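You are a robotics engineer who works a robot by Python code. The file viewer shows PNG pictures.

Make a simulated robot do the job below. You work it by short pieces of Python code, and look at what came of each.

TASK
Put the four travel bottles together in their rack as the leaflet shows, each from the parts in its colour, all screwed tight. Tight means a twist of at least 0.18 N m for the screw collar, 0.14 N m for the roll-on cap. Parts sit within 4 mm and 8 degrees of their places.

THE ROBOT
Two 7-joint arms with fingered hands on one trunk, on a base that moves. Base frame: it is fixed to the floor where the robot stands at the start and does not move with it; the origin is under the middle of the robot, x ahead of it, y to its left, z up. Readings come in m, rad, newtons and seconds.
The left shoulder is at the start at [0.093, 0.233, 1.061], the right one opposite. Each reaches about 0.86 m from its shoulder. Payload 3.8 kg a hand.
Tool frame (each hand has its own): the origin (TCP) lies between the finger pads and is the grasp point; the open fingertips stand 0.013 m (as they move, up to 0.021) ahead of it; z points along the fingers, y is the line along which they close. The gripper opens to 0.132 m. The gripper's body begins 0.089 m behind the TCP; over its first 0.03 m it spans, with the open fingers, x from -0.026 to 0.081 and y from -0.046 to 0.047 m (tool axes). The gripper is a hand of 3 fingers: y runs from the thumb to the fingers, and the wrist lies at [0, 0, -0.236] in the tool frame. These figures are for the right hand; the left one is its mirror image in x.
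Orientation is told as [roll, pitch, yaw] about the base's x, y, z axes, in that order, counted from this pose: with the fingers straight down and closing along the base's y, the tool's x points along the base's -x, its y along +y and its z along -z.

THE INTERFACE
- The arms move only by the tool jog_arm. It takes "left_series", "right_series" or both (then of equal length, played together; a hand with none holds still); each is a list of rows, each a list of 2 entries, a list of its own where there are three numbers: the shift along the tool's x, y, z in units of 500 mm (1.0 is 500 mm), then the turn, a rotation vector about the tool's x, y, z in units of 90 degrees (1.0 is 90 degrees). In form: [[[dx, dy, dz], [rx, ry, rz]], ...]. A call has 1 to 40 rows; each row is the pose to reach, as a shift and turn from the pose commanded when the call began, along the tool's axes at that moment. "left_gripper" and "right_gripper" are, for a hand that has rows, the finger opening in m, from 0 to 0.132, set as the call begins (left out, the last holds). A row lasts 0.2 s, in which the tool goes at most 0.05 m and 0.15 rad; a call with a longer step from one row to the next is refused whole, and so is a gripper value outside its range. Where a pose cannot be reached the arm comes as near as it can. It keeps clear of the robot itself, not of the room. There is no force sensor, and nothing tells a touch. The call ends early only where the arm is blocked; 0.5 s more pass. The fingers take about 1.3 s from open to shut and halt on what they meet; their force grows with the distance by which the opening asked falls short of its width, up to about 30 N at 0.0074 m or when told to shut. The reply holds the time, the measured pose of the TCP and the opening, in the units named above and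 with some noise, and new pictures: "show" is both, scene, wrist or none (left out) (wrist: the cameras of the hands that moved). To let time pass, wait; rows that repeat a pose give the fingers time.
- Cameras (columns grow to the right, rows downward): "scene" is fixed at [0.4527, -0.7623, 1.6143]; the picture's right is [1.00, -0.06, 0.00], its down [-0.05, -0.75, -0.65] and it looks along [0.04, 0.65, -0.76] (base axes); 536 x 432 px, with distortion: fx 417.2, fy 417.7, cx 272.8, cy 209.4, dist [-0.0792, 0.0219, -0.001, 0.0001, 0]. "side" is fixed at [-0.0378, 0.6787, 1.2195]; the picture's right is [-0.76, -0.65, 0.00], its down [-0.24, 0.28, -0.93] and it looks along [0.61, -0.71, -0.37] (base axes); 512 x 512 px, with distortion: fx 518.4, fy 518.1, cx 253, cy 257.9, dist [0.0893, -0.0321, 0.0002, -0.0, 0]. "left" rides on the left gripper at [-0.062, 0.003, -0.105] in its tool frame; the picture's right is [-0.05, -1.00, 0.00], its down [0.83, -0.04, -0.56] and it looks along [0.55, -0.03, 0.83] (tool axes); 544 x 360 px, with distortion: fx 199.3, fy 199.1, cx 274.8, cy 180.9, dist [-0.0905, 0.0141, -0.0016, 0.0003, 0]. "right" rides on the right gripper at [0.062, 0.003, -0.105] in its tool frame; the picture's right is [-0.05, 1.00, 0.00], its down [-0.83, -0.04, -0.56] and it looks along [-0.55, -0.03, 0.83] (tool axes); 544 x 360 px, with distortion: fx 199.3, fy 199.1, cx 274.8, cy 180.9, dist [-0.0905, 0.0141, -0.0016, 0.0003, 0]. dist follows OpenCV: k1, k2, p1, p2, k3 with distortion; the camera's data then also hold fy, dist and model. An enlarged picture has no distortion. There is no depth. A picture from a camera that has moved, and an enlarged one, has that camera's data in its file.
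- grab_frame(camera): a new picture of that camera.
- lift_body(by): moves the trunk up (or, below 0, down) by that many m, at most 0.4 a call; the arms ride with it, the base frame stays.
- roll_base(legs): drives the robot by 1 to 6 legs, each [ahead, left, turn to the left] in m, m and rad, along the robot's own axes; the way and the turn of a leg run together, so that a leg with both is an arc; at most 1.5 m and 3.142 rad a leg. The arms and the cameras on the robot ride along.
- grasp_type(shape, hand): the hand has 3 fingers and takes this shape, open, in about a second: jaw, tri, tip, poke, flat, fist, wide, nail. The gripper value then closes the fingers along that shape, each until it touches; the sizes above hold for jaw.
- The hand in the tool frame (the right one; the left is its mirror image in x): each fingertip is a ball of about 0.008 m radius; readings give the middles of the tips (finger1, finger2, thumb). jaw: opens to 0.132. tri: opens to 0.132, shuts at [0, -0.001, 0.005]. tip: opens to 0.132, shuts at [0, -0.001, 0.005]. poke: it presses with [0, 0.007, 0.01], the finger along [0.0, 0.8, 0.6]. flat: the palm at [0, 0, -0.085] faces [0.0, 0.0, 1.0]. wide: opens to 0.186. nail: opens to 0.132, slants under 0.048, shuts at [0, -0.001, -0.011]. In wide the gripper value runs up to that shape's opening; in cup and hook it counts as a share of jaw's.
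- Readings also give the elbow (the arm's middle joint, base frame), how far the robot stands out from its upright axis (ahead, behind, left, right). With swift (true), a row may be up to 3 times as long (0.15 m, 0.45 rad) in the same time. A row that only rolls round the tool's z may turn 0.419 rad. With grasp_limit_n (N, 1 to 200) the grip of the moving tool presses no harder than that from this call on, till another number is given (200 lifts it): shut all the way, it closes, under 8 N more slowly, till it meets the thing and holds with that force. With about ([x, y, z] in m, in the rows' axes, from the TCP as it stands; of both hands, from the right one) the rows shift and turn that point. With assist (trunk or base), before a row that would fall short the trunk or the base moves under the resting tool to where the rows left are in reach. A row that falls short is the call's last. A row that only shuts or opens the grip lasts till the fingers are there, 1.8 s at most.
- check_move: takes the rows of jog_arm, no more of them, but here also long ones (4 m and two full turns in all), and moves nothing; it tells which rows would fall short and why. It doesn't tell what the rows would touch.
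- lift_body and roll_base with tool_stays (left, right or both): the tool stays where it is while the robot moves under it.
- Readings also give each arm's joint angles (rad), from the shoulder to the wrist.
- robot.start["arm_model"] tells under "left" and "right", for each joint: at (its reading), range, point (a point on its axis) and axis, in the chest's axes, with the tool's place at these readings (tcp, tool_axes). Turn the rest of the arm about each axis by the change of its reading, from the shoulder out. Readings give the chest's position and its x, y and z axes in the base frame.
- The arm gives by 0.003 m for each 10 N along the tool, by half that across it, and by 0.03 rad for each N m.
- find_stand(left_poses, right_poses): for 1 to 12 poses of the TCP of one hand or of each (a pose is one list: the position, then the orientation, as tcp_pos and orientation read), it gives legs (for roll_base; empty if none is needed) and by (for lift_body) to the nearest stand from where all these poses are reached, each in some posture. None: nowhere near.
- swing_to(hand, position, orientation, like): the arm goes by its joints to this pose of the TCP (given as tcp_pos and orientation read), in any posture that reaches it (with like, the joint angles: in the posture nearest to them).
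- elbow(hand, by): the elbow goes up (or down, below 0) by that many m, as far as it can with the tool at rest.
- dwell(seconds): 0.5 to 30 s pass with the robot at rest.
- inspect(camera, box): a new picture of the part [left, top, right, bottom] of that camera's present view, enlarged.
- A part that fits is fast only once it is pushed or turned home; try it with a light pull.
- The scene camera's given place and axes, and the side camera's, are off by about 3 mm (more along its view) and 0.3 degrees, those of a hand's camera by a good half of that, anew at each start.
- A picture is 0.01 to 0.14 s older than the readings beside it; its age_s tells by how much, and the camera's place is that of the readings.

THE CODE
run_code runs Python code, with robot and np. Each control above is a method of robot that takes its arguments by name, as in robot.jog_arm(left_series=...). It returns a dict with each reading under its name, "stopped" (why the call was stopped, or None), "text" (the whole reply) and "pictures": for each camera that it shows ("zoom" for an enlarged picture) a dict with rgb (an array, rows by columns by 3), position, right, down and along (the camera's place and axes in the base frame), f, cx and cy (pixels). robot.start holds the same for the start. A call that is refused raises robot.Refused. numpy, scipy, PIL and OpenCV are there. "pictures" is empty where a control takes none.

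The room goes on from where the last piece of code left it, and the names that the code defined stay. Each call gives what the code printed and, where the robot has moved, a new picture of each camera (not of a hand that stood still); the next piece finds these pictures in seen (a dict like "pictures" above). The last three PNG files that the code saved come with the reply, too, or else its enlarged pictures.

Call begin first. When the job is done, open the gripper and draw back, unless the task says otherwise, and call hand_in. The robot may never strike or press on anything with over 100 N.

Request:
begin()

```text
The code runs in /workdir/runs/start0.
time: 0.0
left_tcp_pos: [0.2872, 0.1016, 1.0959]
left_orientation: [-0.002, -0.001, -0.001]
left_opening: 0.1319
left_shape: jaw
left_fingertips: [[-0.0123, 0.0744, 0.0055], [0.0117, 0.074, 0.0048], [-0.0001, -0.0746, 0.0044]]
left_joint angles: [2.318, 0.965, -0.674, 2.112, -0.792, 2.011, 0.394]
left_elbow: [0.368, 0.3511, 1.1862]
right_tcp_pos: [0.3359, -0.1591, 1.0452]
right_orientation: [0.0, -0.002, -0.002]
right_opening: 0.1319
right_shape: jaw
right_fingertips: [[0.0124, 0.0738, 0.0048], [-0.0121, 0.0739, 0.005], [-0.0007, -0.0747, 0.0046]]
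right_joint angles: [2.093, 1.183, -0.661, 2.187, 2.21, -2.011, 0.12]
right_elbow: [0.343, -0.4204, 1.142]
trunk travel left (down, up): [-0.35, 0.132]
robot x, y, heading: [0.0016, 0.0026, -0.002]
stands out: [0.444, 0.28, 0.424, 0.498]
chest position: [0.0466, 0.0001, 1.0494]
chest axes: [[0.874, 0.0, -0.4859], [0.0, 1.0, 0.0], [0.4859, 0.0, 0.874]]
at 0 s; pictures: scene, right, left, side
```

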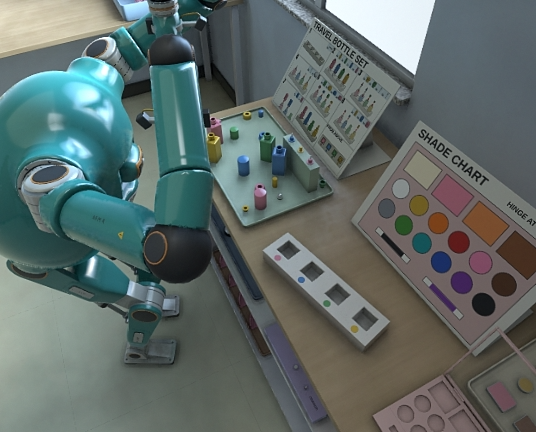

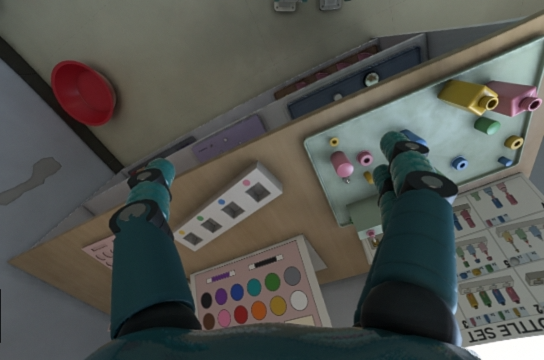

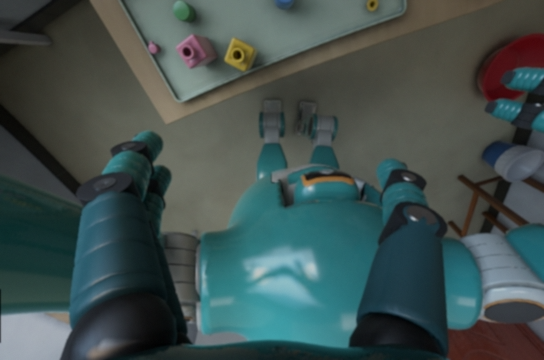

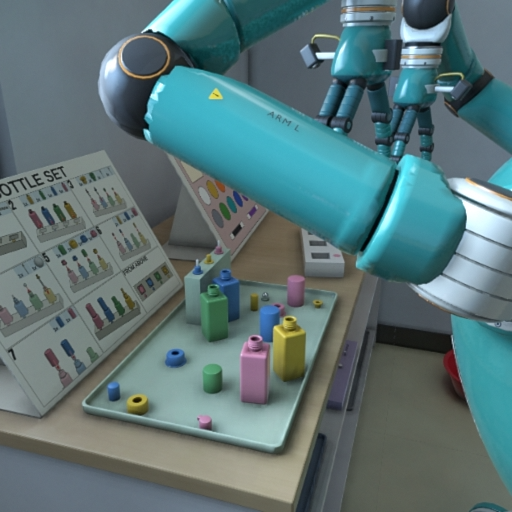

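```python
import numpy as np, cv2
from PIL import Image
print(robot.start.keys())
print(robot.start['arm_model'])
r=robot.inspect(camera='scene',box=[270,10,410,180]); 
Image.fromarray(r['pictures']['zoom']['rgb']).save('a.png')
print(r['text']); print({k:v for k,v in r['pictures']['zoom'].items() if k!='rgb'}, r['pictures']['zoom']['rgb'].shape)
r=robot.inspect(camera='side',box=[0,140,200,420]); 
Image.fromarray(r['pictures']['zoom']['rgb']).save('b.png')
r=robot.inspect(camera='side',box=[80,230,350,460]); 
Image.fromarray(r['pictures']['zoom']['rgb']).save('c.png')
```

```text
dict_keys(['stopped', 'text', 'time', 'left_tcp_pos', 'left_orientation', 'left_opening', 'left_shape', 'left_fingertips', 'left_joint angles', 'left_elbow', 'right_tcp_pos', 'right_orientation', 'right_opening', 'right_shape', 'right_fingertips', 'right_joint angles', 'right_elbow', 'trunk travel left (down, up)', 'robot x, y, heading', 'stands out', 'chest position', 'chest axes', 'pictures', 'arm_model'])
{'left': {'at': [2.3185, 0.96552, -0.67317, 2.1115, -0.79238, 2.00992, 0.39462], 'range': [[-1.15192, 2.96706], [-0.40143, 2.56563], [-2.56563, 2.56563], [0.03491, 2.51327], [-2.86234, 2.86234], [-2.00713, 2.00713], [-3.00197, 3.00197]], 'point': [[0.02, 0.1739, 0.0], [0.035, 0.2328, 0.0327], [0.0907, 0.2745, 0.0998], [0.2135, 0.3508, 0.2756], [0.1757, 0.2713, 0.3225], [0.0724, 0.1022, 0.3635], [0.0991, 0.1022, 0.3154]], 'axis': [[0.0, -0.9553, -0.2955], [-0.68, -0.2167, 0.7005], [-0.5768, -0.4318, -0.6935], [0.7779, -0.5495, -0.3049], [0.5107, 0.8355, -0.2028], [0.807, -0.3844, 0.4484], [-0.4857, 0.0001, 0.8741]], 'slides': [False, False, False, False, False, False, False], 'tcp': [0.1872, 0.1022, 0.1569], 'tool_axes': [[-0.8741, -0.0001, -0.4857], [0.0, 1.0, -0.0002], [0.4857, -0.0001, -0.8741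]]}, 'right': {'at': [2.09248, 1.18351, -0.66148, 2.18655, 2.20924, -2.0101, 0.12113], 'range': [[-1.15192, 2.96706], [-0.40143, 2.56563], [-2.56563, 2.56563], [0.03491, 2.51327], [-2.86234, 2.86234], [-2.00713, 2.00713], [-3.00197, 3.00197]], 'point': [[0.02, -0.1739, 0.0], [0.0377, -0.2339, 0.0292], [0.0909, -0.2963, 0.0805], [0.2156, -0.4228, 0.2228], [0.2003, -0.3418, 0.279], [0.1391, -0.1599, 0.3432], [0.1659, -0.1599, 0.2952]], 'axis': [[0.0, -0.9553, 0.2955], [0.4984, -0.2562, -0.8282], [0.55, -0.645, 0.5305], [-0.8349, -0.4107, 0.3663], [-0.3027, 0.8986, 0.3176], [0.8667, 0.1209, 0.484], [0.4876, -0.0004, -0.8731]], 'slides': [False, False, False, False, False, False, False], 'tcp': [0.2543, -0.16, 0.1369], 'tool_axes': [[-0.8731, 0.0, -0.4876], [0.0002, 1.0, -0.0003], [0.4876, -0.0004, -0.8731]]}}
2.49 times; it has an f, cx and cy of its own
{'position': array([ 0.4527, -0.7623,  1.6143]), 'right': array([ 0.9981, -0.0609,  0.    ]), 'down': array([-0.0461, -0.7546, -0.6545]), 'along': array([ 0.0399,  0.6533, -0.7561]), 'f': 1037.1, 'cx': 96.7, 'cy': 506.9, 'age_s': 0.115} (434, 536, 3)
at 0 s; pictures: a.png, b.png, c.png
```

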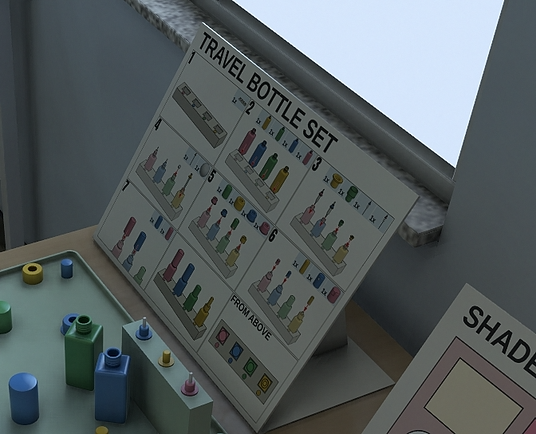

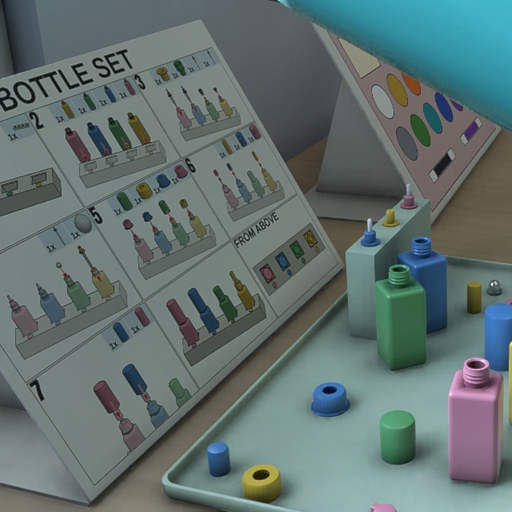

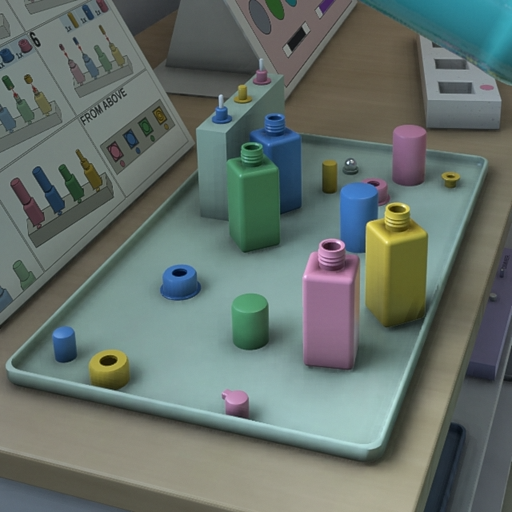

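```python
def zoom(cam,box,name=None,scale=None):
    r=robot.inspect(camera=cam,box=[int(b) for b in box]); p=r['pictures']['zoom']
    if name:
        im=Image.fromarray(p['rgb'])
        if scale: im=im.resize((int(im.width*scale),int(im.height*scale)),Image.LANCZOS)
        im.save(name)
    return p
zoom('side',[0,175,90,265],'a.png',2)
zoom('side',[0,250,90,340],'b.png',2)
zoom('side',[70,165,160,255],'c.png',2)
```

```text
at 0 s; pictures: a.png, b.png, c.png
```

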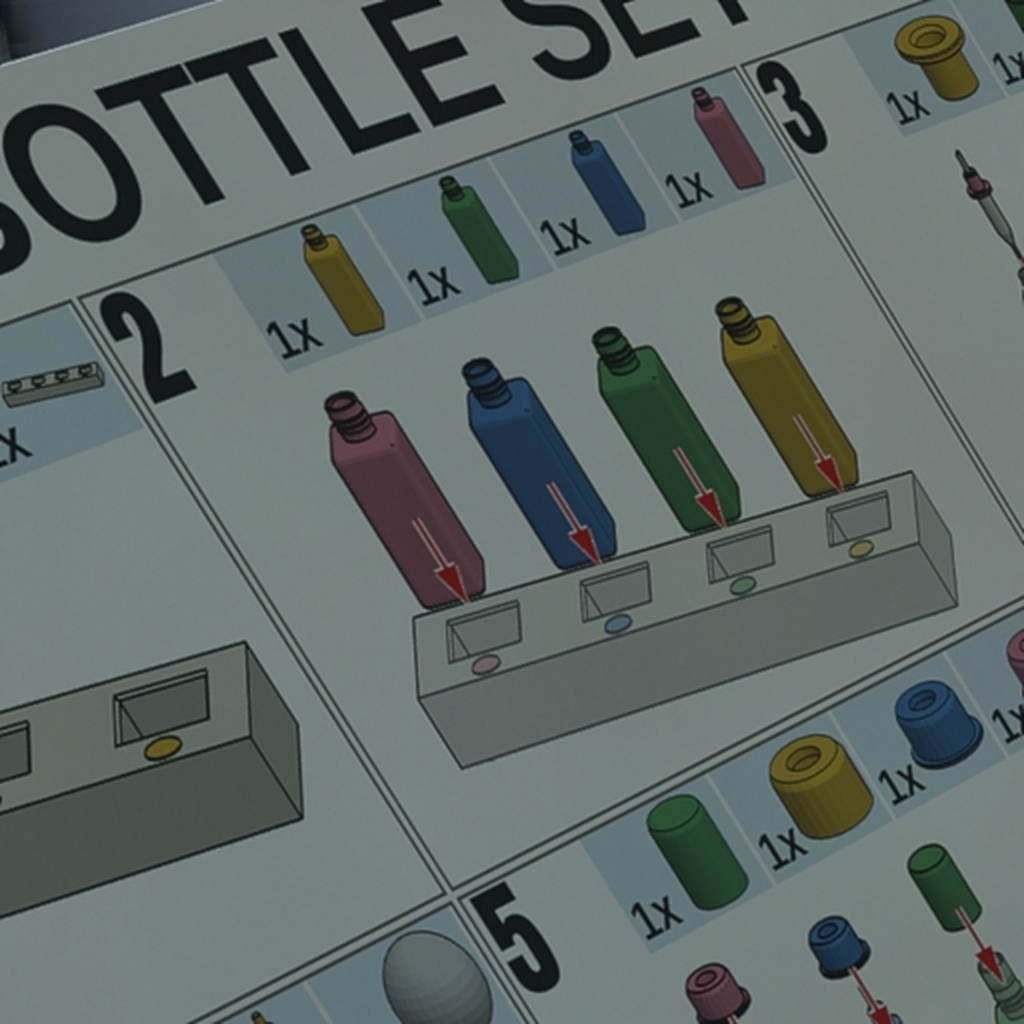

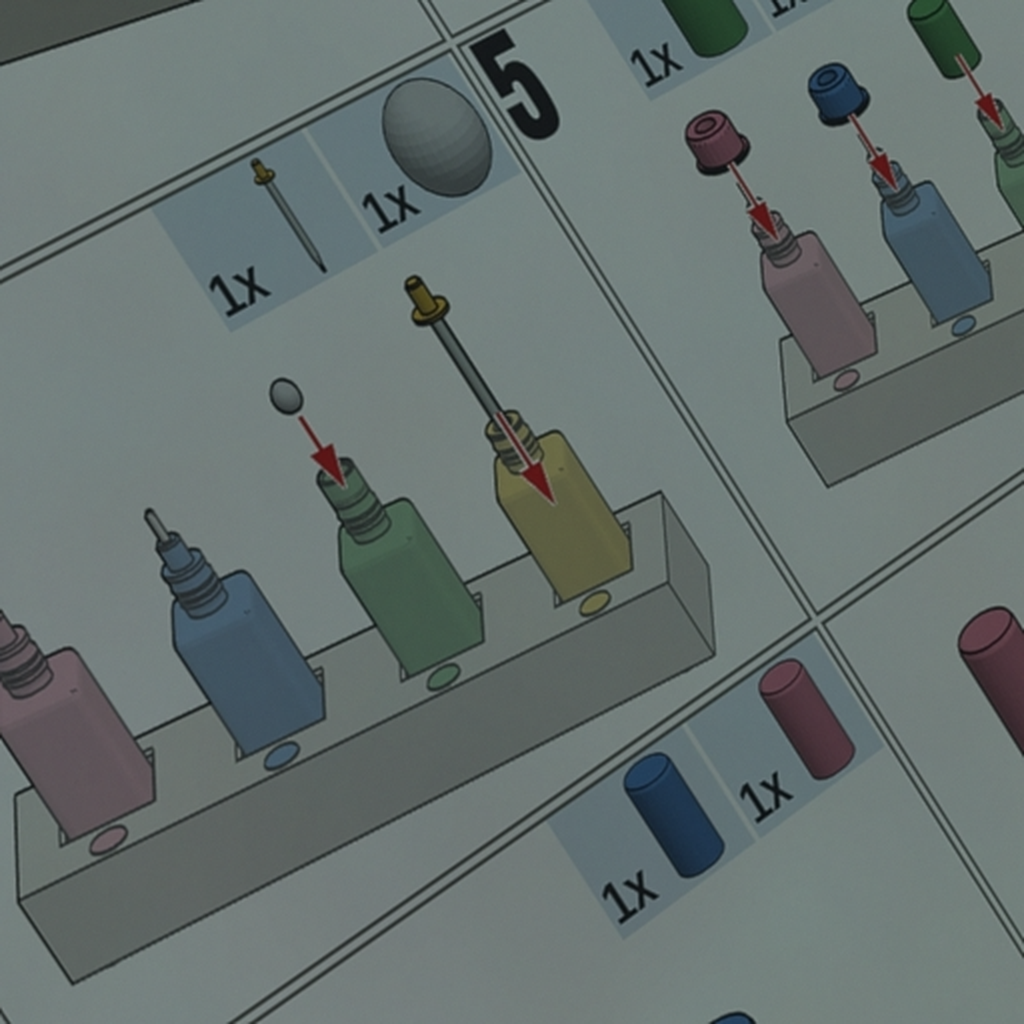

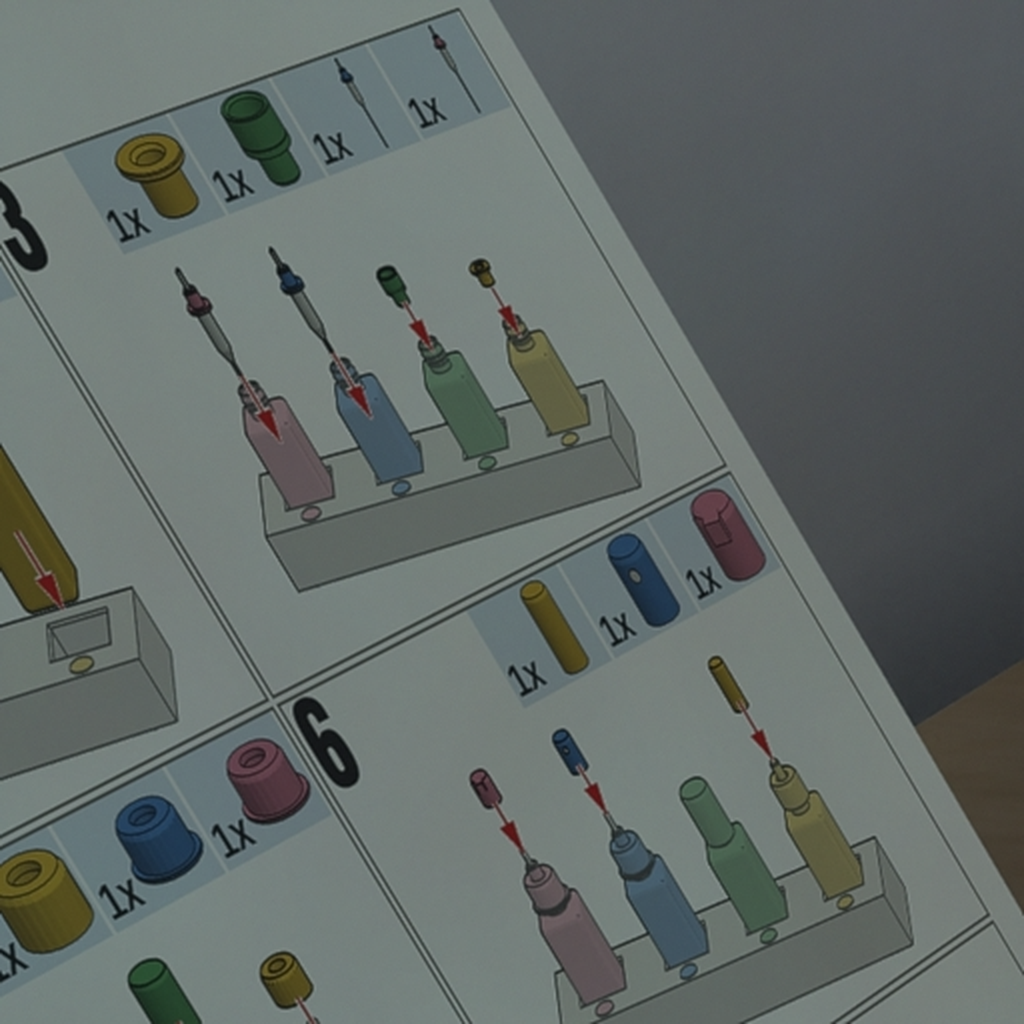

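```python
zoom('side',[35,230,125,320],'a.png',2)
zoom('side',[0,310,95,405],'b.png',2)
zoom('side',[65,255,180,350],'c.png',2)
```

```text
at 0 s; pictures: a.png, b.png, c.png
```

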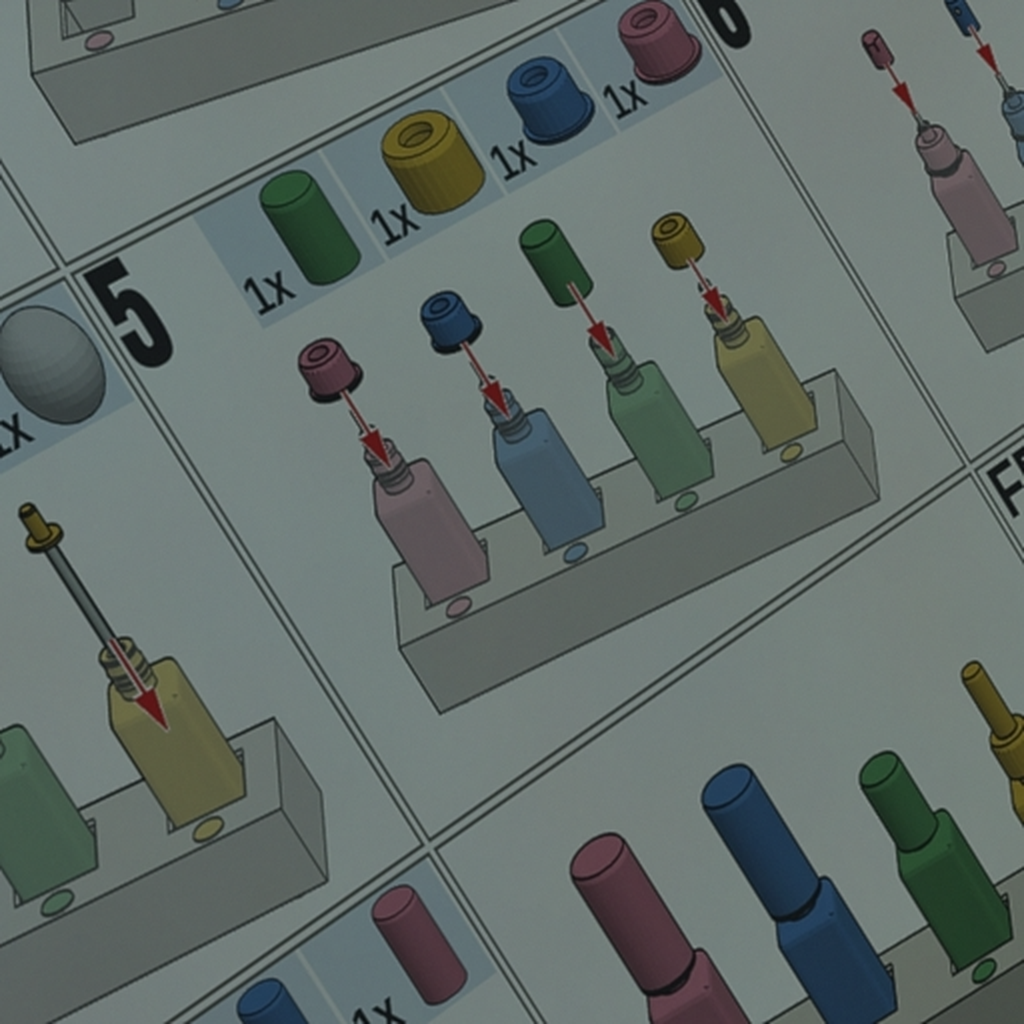

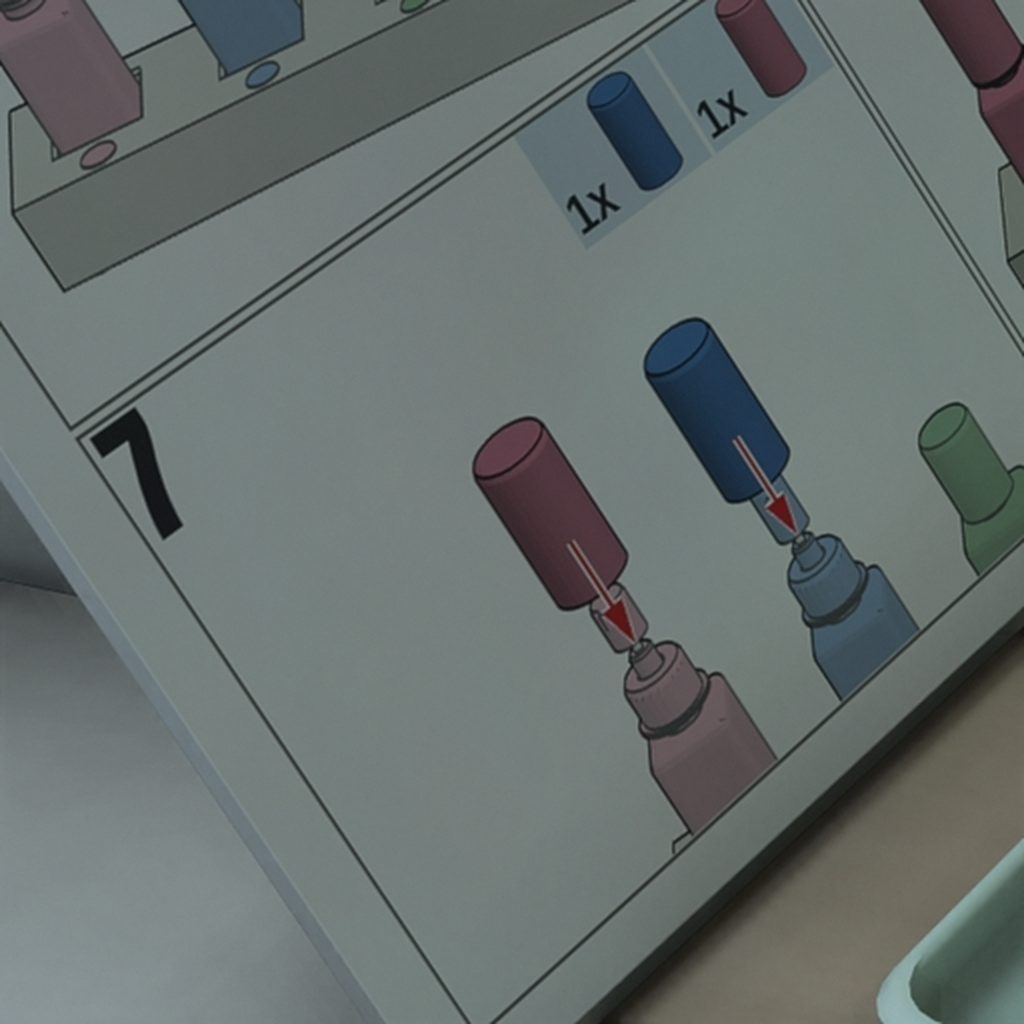

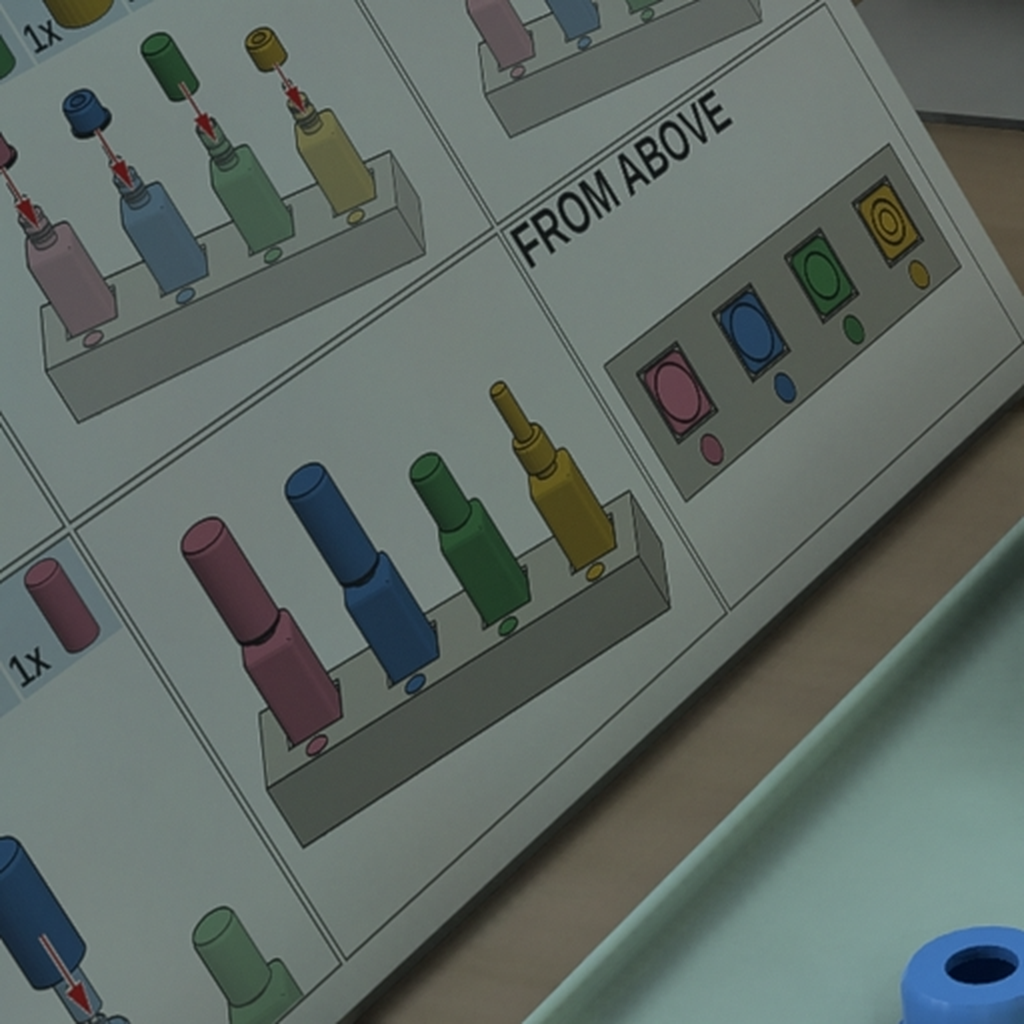

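```python
import time
Z={}
Z['a']=zoom('side',[175,235,265,325],'a.png',2)
Z['b']=zoom('side',[240,265,330,355],'b.png',2)
Z['c']=zoom('scene',[200,100,335,235],'c.png',2)
```

```text
at 0 s; pictures: a.png, b.png, c.png
```

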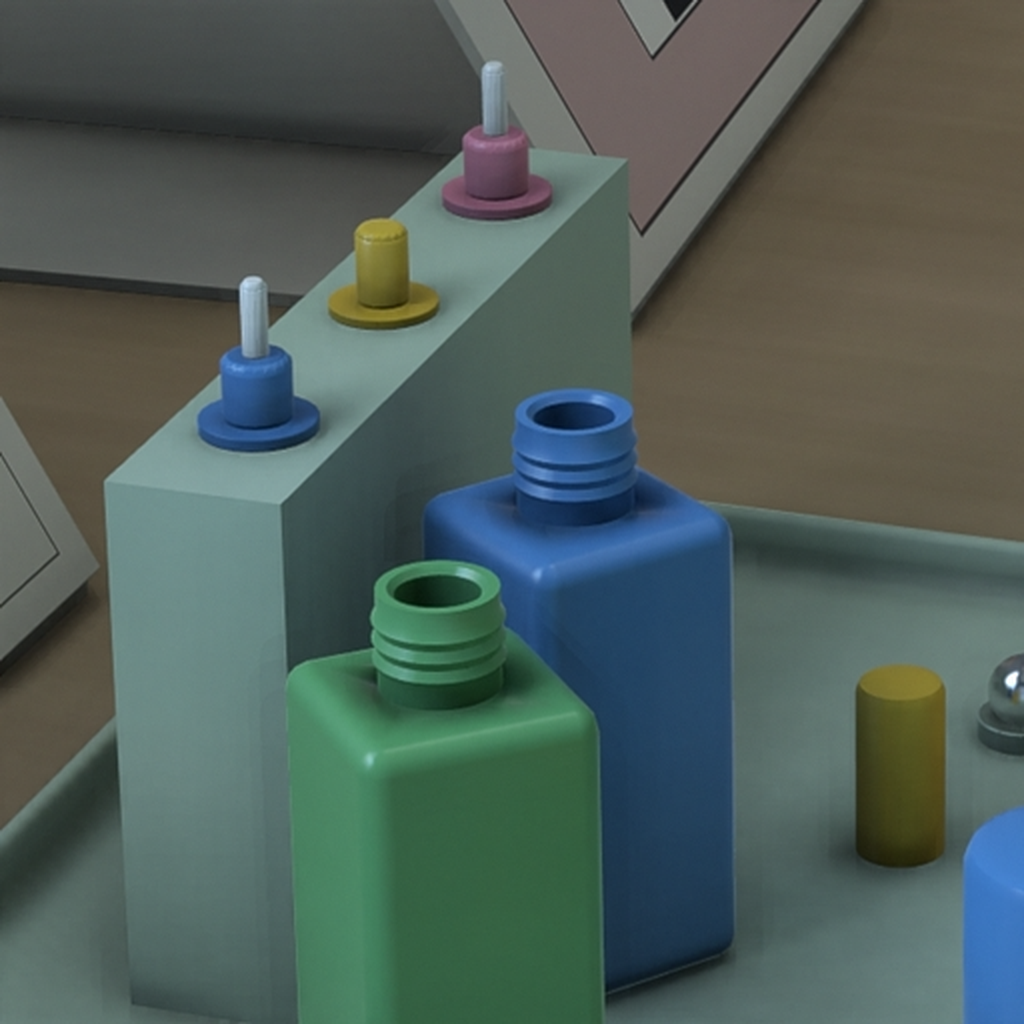

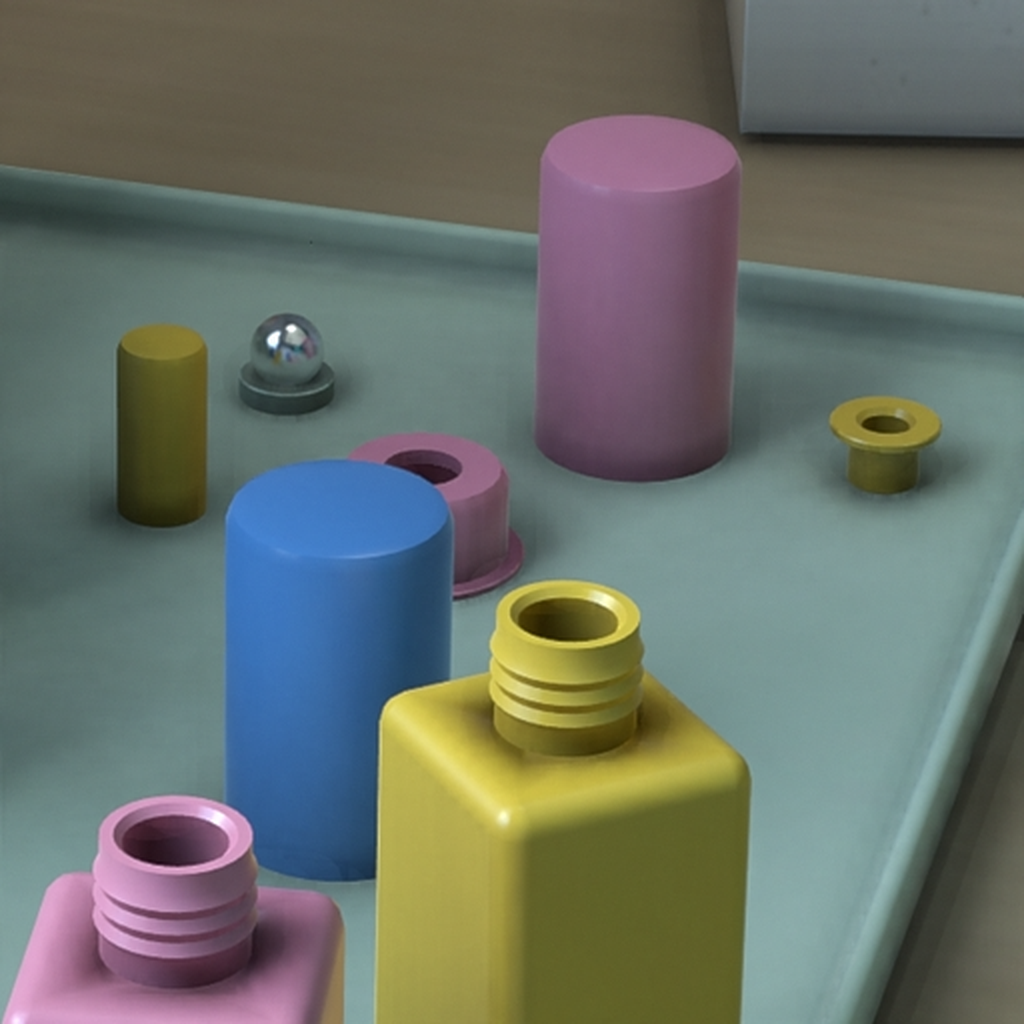

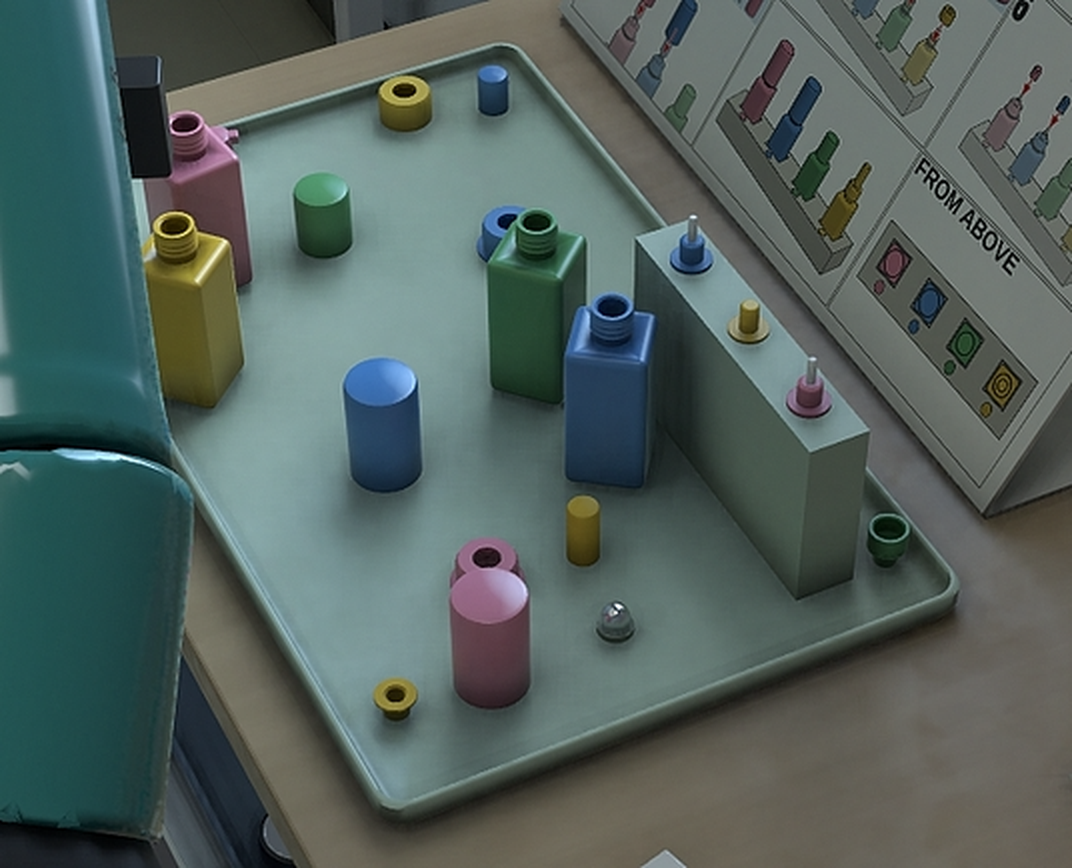

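```python
from scipy.spatial.transform import Rotation as Rot
from scipy.optimize import least_squares
np.set_printoptions(precision=4,suppress=True,linewidth=150)
def ray(p,u,v,s=1):
    u=(u+0.5)/s-0.5; v=(v+0.5)/s-0.5
    if p.get('dist') is not None and np.any(np.array(p['dist'])!=0):
        K=np.array([[p['f'],0,p['cx']],[0,p.get('fy',p['f']),p['cy']],[0,0,1]])
        x,y=cv2.undistortPoints(np.array([[[u,v]]],float),K,np.array(p['dist'],float))[0,0]
    else:
        x=(u-p['cx'])/p['f']; y=(v-p['cy'])/p.get('fy',p['f'])
    d=np.array(p['along'])+x*np.array(p['right'])+y*np.array(p['down'])
    return np.array(p['position'],float), d/np.linalg.norm(d)
def tri(*rays):
    A=np.zeros((3,3));b=np.zeros(3)
    for o,d in rays:
        M=np.eye(3)-np.outer(d,d);A+=M;b+=M@o
    X=np.linalg.solve(A,b)
    return X,[round(float(np.linalg.norm(np.cross(X-o,d))),4) for o,d in rays]
def onz(r,z):
    o,d=r; return o+d*(z-o[2])/d[2]
def proj(p,X,s=1):
    X=np.atleast_2d(X)-np.array(p['position'])
    x=X@np.array(p['right']);y=X@np.array(p['down']);z=X@np.array(p['along'])
    x=x/z;y=y/z
    if p.get('dist') is not None:
        k1,k2,p1,p2,k3=p['dist'];r2=x*x+y*y;c=1+k1*r2+k2*r2**2+k3*r2**3
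        x,y=x*c+2*p1*x*y+p2*(r2+2*x*x), y*c+p1*(r2+2*y*y)+2*p2*x*y
    uv=np.stack([p['f']*x+p['cx'],p.get('fy',p['f'])*y+p['cy']],1)
    return (uv+0.5)*s-0.5
print({k:v for k,v in robot.start['pictures']['right'].items() if k!='rgb'})
a,b,c=Z['a'],Z['b'],Z['c']
for n,(p,u,v),(u2,v2) in [('blue neck',(a,574,410),(612,305)),('green neck',(a,437,585),(537,220)),('yellow neck',(b,568,612),(174,223)),('pink neck',(b,175,832),(186,123)),
  ('blue stem',(a,252,280),(693,217)),('pink stem',(a,493,64),(812,359)),('yel pip',(a,381,228),(749,304)),('bulb',(a,900,682),(583,504)),('pink over',(b,640,152),(490,594)),('blue over',(b,338,507),(381,381)),
  ('wiper',(b,885,421),(395,693)),('ball',(b,287,349),(616,615)),('pink collar',(b,425,465),(487,556)),('block top c1',(a,105,484),(694,215)),('block c2',(a,281,503),(636,237)),('block c3',(a,628,158),(808,451))]:
    print(n,*tri(ray(p,u,v,2),ray(c,u2,v2,2)))
Z['d']=zoom('scene',[255,225,395,355],'a.png',2)
Z['e']=zoom('side',[285,210,365,290],'b.png',2)
Z['f']=zoom('side',[85,330,235,450],'c.png',2)
```

```text
{'position': array([ 0.2737, -0.1558,  1.1503]), 'right': array([0.0523, 0.9986, 0.0013]), 'down': array([ 0.8287, -0.0441,  0.5579]), 'along': array([ 0.5572, -0.0281, -0.8298]), 'f': 199.3, 'cx': 274.8, 'cy': 180.9, 'fy': 199.1, 'dist': array([-0.0905,  0.0141, -0.0016,  0.0003,  0.    ]), 'model': 'radial', 'age_s': 0.12}
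blue neck [0.523  0.0946 0.8777] [0.0007, 0.0007]
green neck [0.4945 0.1523 0.8777] [0.0007, 0.0007]
yellow neck [0.338  0.16   0.8777] [0.0011, 0.0011]
pink neck [0.3407 0.2309 0.8775] [0.001, 0.001]
blue stem [0.5591 0.1249 0.8983] [0.0007, 0.0007]
pink stem [0.5986 0.0332 0.8983] [0.0008, 0.0008]
yel pip [0.5785 0.0793 0.8883] [0.0006, 0.0006]
bulb [0.5074 0.038  0.8174] [0.0007, 0.0007]
pink over [ 0.4659 -0.0316  0.8385] [0.0009, 0.0009]
blue over [0.4244 0.0967 0.8386] [0.001, 0.001]
wiper [ 0.426  -0.0461  0.7979] [0.0012, 0.0012]
ball [ 0.5185 -0.0071  0.7962] [0.0008, 0.0008]
pink collar [0.466  0.0232 0.8036] [0.0008, 0.0008]
block top c1 [0.5623 0.1538 0.8749] [0.0004, 0.0004]
block c2 [0.5367 0.1419 0.8746] [0.0006, 0.0006]
block c3 [0.5952 0.005  0.8747] [0.0008, 0.0008]
at 0 s; pictures: a.png, b.png, c.png
```

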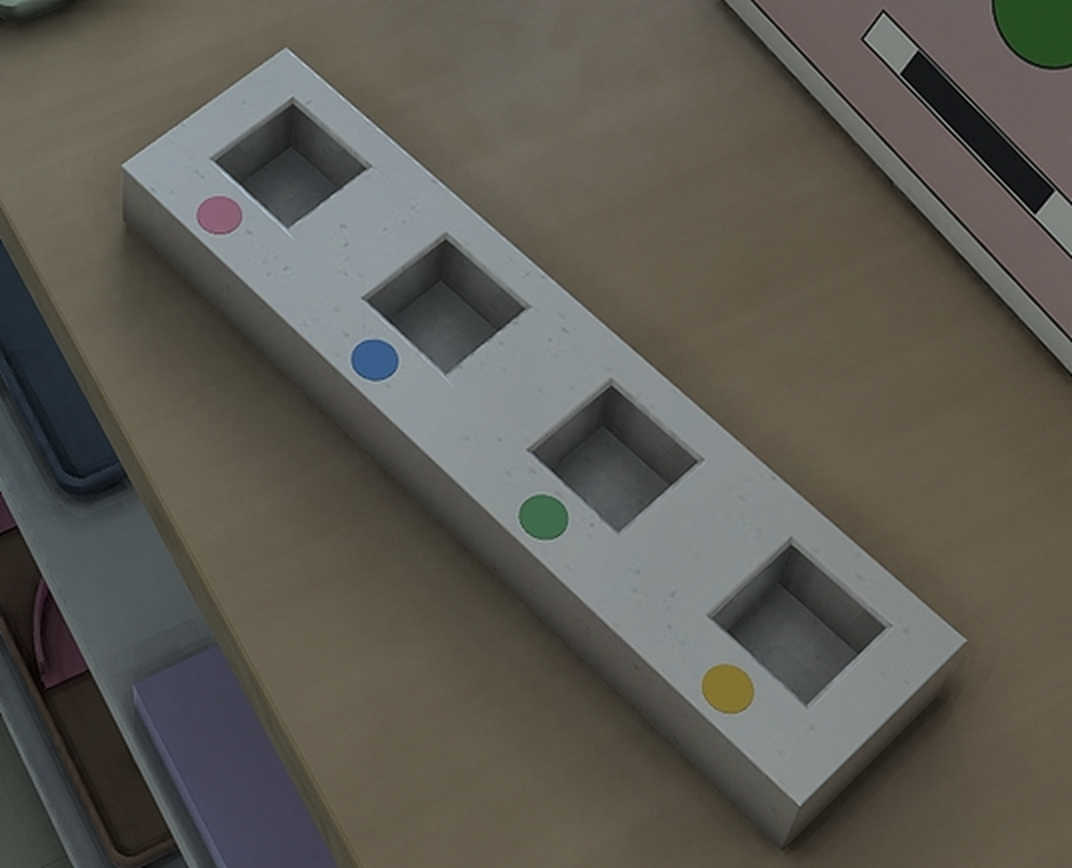

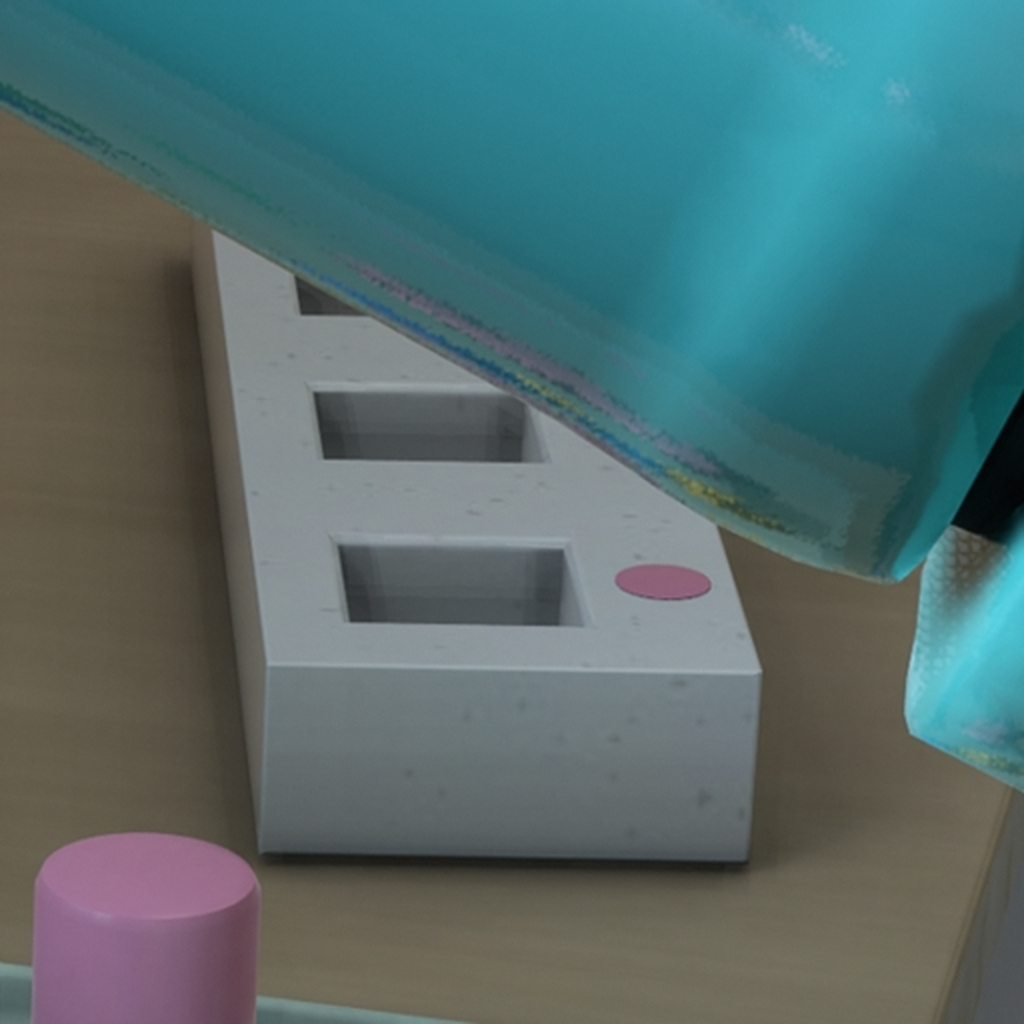

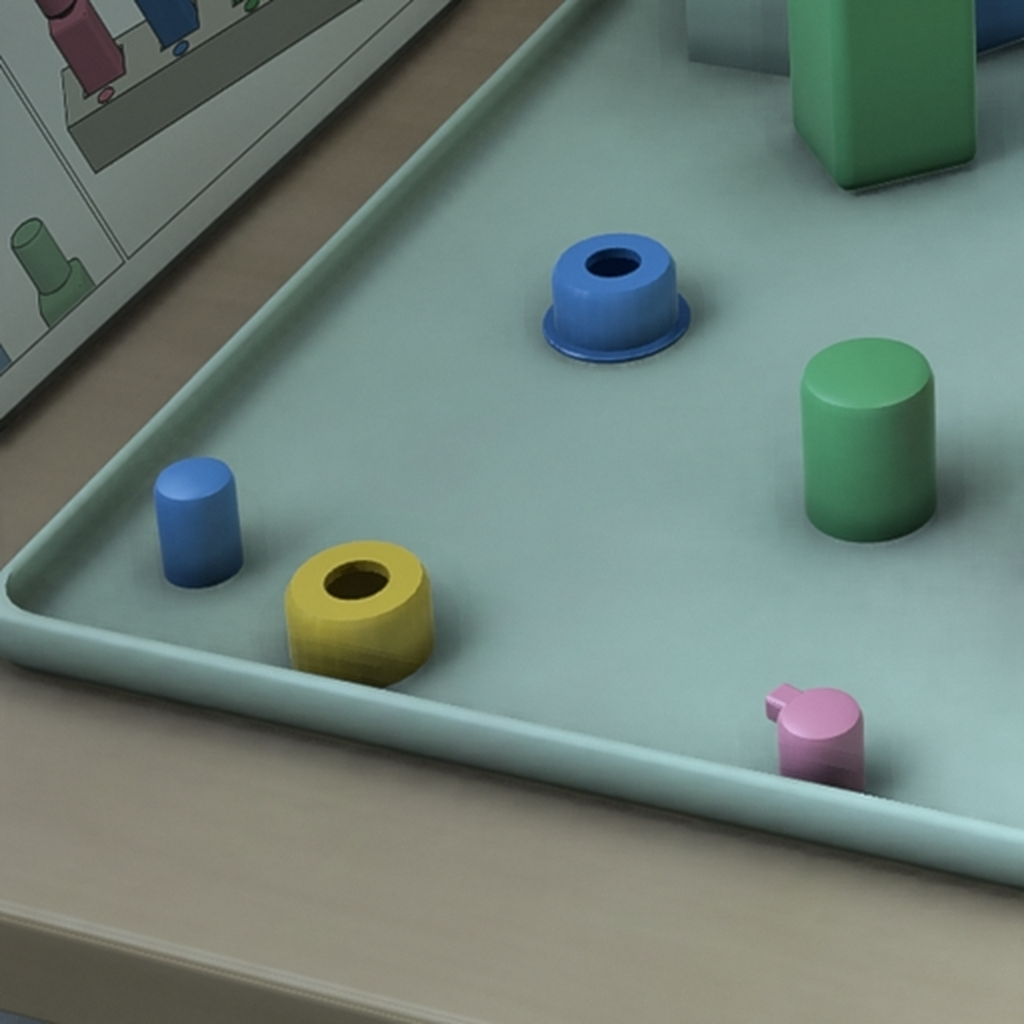

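```python
d,e,f=Z['d'],Z['e'],Z['f']
for n,(p,u,v),(q,u2,v2) in [('rack c1',(e,267,664),(d,287,48)),('rack c2',(e,760,672),(d,122,166)),('rack c2 bot',(e,749,860),(d,124,219)),('pink dot',(e,663,582),(d,219,215)),
 ('blue head',(f,195,478),(c,493,74)),('yel collar',(f,356,579),(c,405,90)),('green cap',(f,868,372),(c,322,190)),('blue collar',(f,614,262),(c,510,218)),('block bot',(a,133,1004),(c,0,0))]:
    print(n,*tri(ray(p,u,v,2),ray(q,u2,v2,2)))
zr=0.8095
for nm,pts in dict(rack=[(287,48),(122,166),(799,807),(967,641)],p=[(293,98),(210,159),(289,233),(372,166)],b=[(446,233),(362,298),(448,380),(531,309)],g=[(611,379),(526,449),(619,537),(705,460)],y=[(792,538),(707,616),(807,710),(893,627)]).items():
    P=np.array([onz(ray(d,u,v,2),zr) for u,v in pts]); print(nm,P.mean(0),[ (round(np.linalg.norm(P[i]-P[i-1]),4), round(np.degrees(np.arctan2(*(P[i]-P[i-1])[[1,0]])),1)) for i in range(4)])
print('pink head',onz(ray(f,822,712,2),0.803))
print('housing',onz(ray(c,888,528,2),0.807))
print('tray corners',[onz(ray(c,u,v,2),0.792) for u,v in [(510,40),(962,590),(388,818)]])
print('block bottom',onz(ray(c,797,597,2),0.786),onz(ray(c,853,579,2),0.786))
sc=robot.start['pictures']['scene']
print('table edge',[onz(ray(d,u,v,2),0.783) for u,v in [(3,205),(355,865)]])
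print('leaflet',[onz(ray(sc,u,v),0.783) for u,v in [(271,99),(338,180),(391,160)]])
print('chart',[onz(ray(sc,u,v),0.783) for u,v in [(351,223),(474,355)]])
```

```text
rack c1 [ 0.5271 -0.1493  0.8189] [0.0008, 0.0008]
rack c2 [ 0.4644 -0.1984  0.8189] [0.001, 0.001]
rack c2 bot [ 0.4644 -0.1986  0.7859] [0.0008, 0.0008]
pink dot [ 0.4973 -0.2216  0.8194] [0.001, 0.001]
blue head [0.4824 0.3546 0.8085] [0.0008, 0.0008]
yel collar [0.4381 0.3505 0.8039] [0.0009, 0.0009]
green cap [0.3976 0.2543 0.8187] [0.001, 0.001]
blue collar [0.4856 0.245  0.8046] [0.0003, 0.0003]
block bot [0.2957 0.3254 0.9243] [0.055, 0.055]
rack [ 0.5924 -0.2917  0.8095] [(np.float64(0.3151), np.float64(128.0)), (np.float64(0.0807), np.float64(-142.0)), (np.float64(0.3151), np.float64(-52.1)), (np.float64(0.0812), np.float64(38.0))]
p [ 0.5243 -0.1948  0.8095] [(np.float64(0.041), np.float64(128.8)), (np.float64(0.041), np.float64(-141.7)), (np.float64(0.0422), np.float64(-52.5)), (np.float64(0.0419), np.float64(39.8))]
b [ 0.5728 -0.2572  0.8095] [(np.float64(0.0416), np.float64(127.6)), (np.float64(0.0408), np.float64(-142.3)), (np.float64(0.0427), np.float64(-53.1)), (np.float64(0.0413), np.float64(39.3))]
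g [ 0.6213 -0.3189  0.8095] [(np.float64(0.0415), np.float64(128.8)), (np.float64(0.0408), np.float64(-142.7)), (np.float64(0.0423), np.float64(-52.9)), (np.float64(0.042), np.float64(38.3))]
y [ 0.67   -0.3813  0.8095] [(np.float64(0.0414), np.float64(128.1)), (np.float64(0.0412), np.float64(-142.1)), (np.float64(0.0414), np.float64(-52.7)), (np.float64(0.0417), np.float64(37.9))]
pink head [0.3462 0.3197 0.803 ]
housing [0.6358 0.0255 0.807 ]
tray corners [array([0.4925, 0.4053, 0.792 ]), array([0.6654, 0.0016, 0.792 ]), array([ 0.4209, -0.1067,  0.792 ])]
block bottom [0.5962 0.0074 0.786 ] [0.6214 0.0165 0.786 ]
table edge [array([ 0.4197, -0.1883,  0.783 ]), array([ 0.5238, -0.4401,  0.783 ])]
leaflet [array([0.521 , 0.4568, 0.783 ]), array([0.6863, 0.0538, 0.783 ]), array([0.8574, 0.1273, 0.783 ])]
chart [array([ 0.6944, -0.1024,  0.783 ]), array([ 0.8874, -0.4666,  0.783 ])]
at 0 s; pictures: none, as the robot has not moved
```

```python
r=robot.grab_frame(camera='right'); print(r.keys()); print(r['text'])
L=[]
for i in range(12):
    r=robot.dwell(seconds=0.5); L.append(list(r['right_tcp_pos'])+list(r['right_orientation'])+[r['right_opening']]+list(r['right_joint angles'])+list(r['robot x, y, heading']))
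L=np.array(L); np.set_printoptions(precision=5); print(L.mean(0)); print(L.std(0)); print(r['right_tcp_pos'],r['right_orientation'],r['right_joint angles'])
L=[]
for i in range(8):
    p=robot.grab_frame(camera='right')['pictures']['right']; L.append(np.r_[p['position'],p['along']])
print(np.array(L))
np.set_printoptions(precision=4)
zr=0.819
POCK={}
for nm,pts in dict(rack=[(287,48),(122,166),(799,807),(967,641)],p=[(293,98),(210,159),(289,233),(372,166)],b=[(446,233),(362,298),(448,380),(531,309)],g=[(611,379),(526,449),(619,537),(705,460)],y=[(792,538),(707,616),(807,710),(893,627)]).items():
    P=np.array([onz(ray(d,u,v,2),zr) for u,v in pts]); POCK[nm]=P.mean(0)
print(POCK)
def pose(p,yaw): return [float(p[0]),float(p[1]),float(p[2]),0,0,float(np.radians(yaw))]
print(robot.find_stand(right_poses=[pose([0.524,-0.2,0.85],38),pose([0.667,-0.385,0.85],38),pose([0.667,-0.385,1.02],38),pose([0.524,-0.2,1.02],38),pose([0.636,0.025,0.81],22),pose([0.338,0.16,0.85],22),pose([0.482,0.355,0.80],22)])['text'])
```

```text
dict_keys(['stopped', 'text', 'taken', 'pictures'])
taken
[ 0.3359  -0.1591   1.04518  0.      -0.002   -0.002    0.1319   2.093    1.183   -0.661    2.187    2.21    -2.011    0.12     0.0016   0.0026
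 -0.002  ]
[0.      0.      0.00004 0.      0.      0.      0.      0.      0.      0.      0.      0.      0.      0.      0.      0.      0.     ]
[0.3359, -0.1591, 1.0452] [0.0, -0.002, -0.002] [2.093, 1.183, -0.661, 2.187, 2.21, -2.011, 0.12]
[[ 0.2737 -0.1559  1.1503  0.5572 -0.028  -0.8299]
 [ 0.2737 -0.1559  1.1503  0.5572 -0.028  -0.8299]
 [ 0.2737 -0.1559  1.1503  0.5572 -0.028  -0.8299]
 [ 0.2737 -0.1559  1.1503  0.5572 -0.028  -0.8299]
 [ 0.2737 -0.1559  1.1503  0.5572 -0.028  -0.8299]
 [ 0.2737 -0.1559  1.1503  0.5572 -0.028  -0.8299]
 [ 0.2737 -0.1559  1.1503  0.5572 -0.028  -0.8299]
 [ 0.2737 -0.1559  1.1503  0.5572 -0.028  -0.8299]]
{'rack': array([ 0.5907, -0.2972,  0.819 ]), 'p': array([ 0.5235, -0.2015,  0.819 ]), 'b': array([ 0.5714, -0.2632,  0.819 ]), 'g': array([ 0.6193, -0.3242,  0.819 ]), 'y': array([ 0.6674, -0.3857,  0.819 ])}
legs: [[0.0, -0.075, 0.0], [0.0, 0.0, 1.047]]
by: 0.0
at 6 s; pictures: scene, side
```

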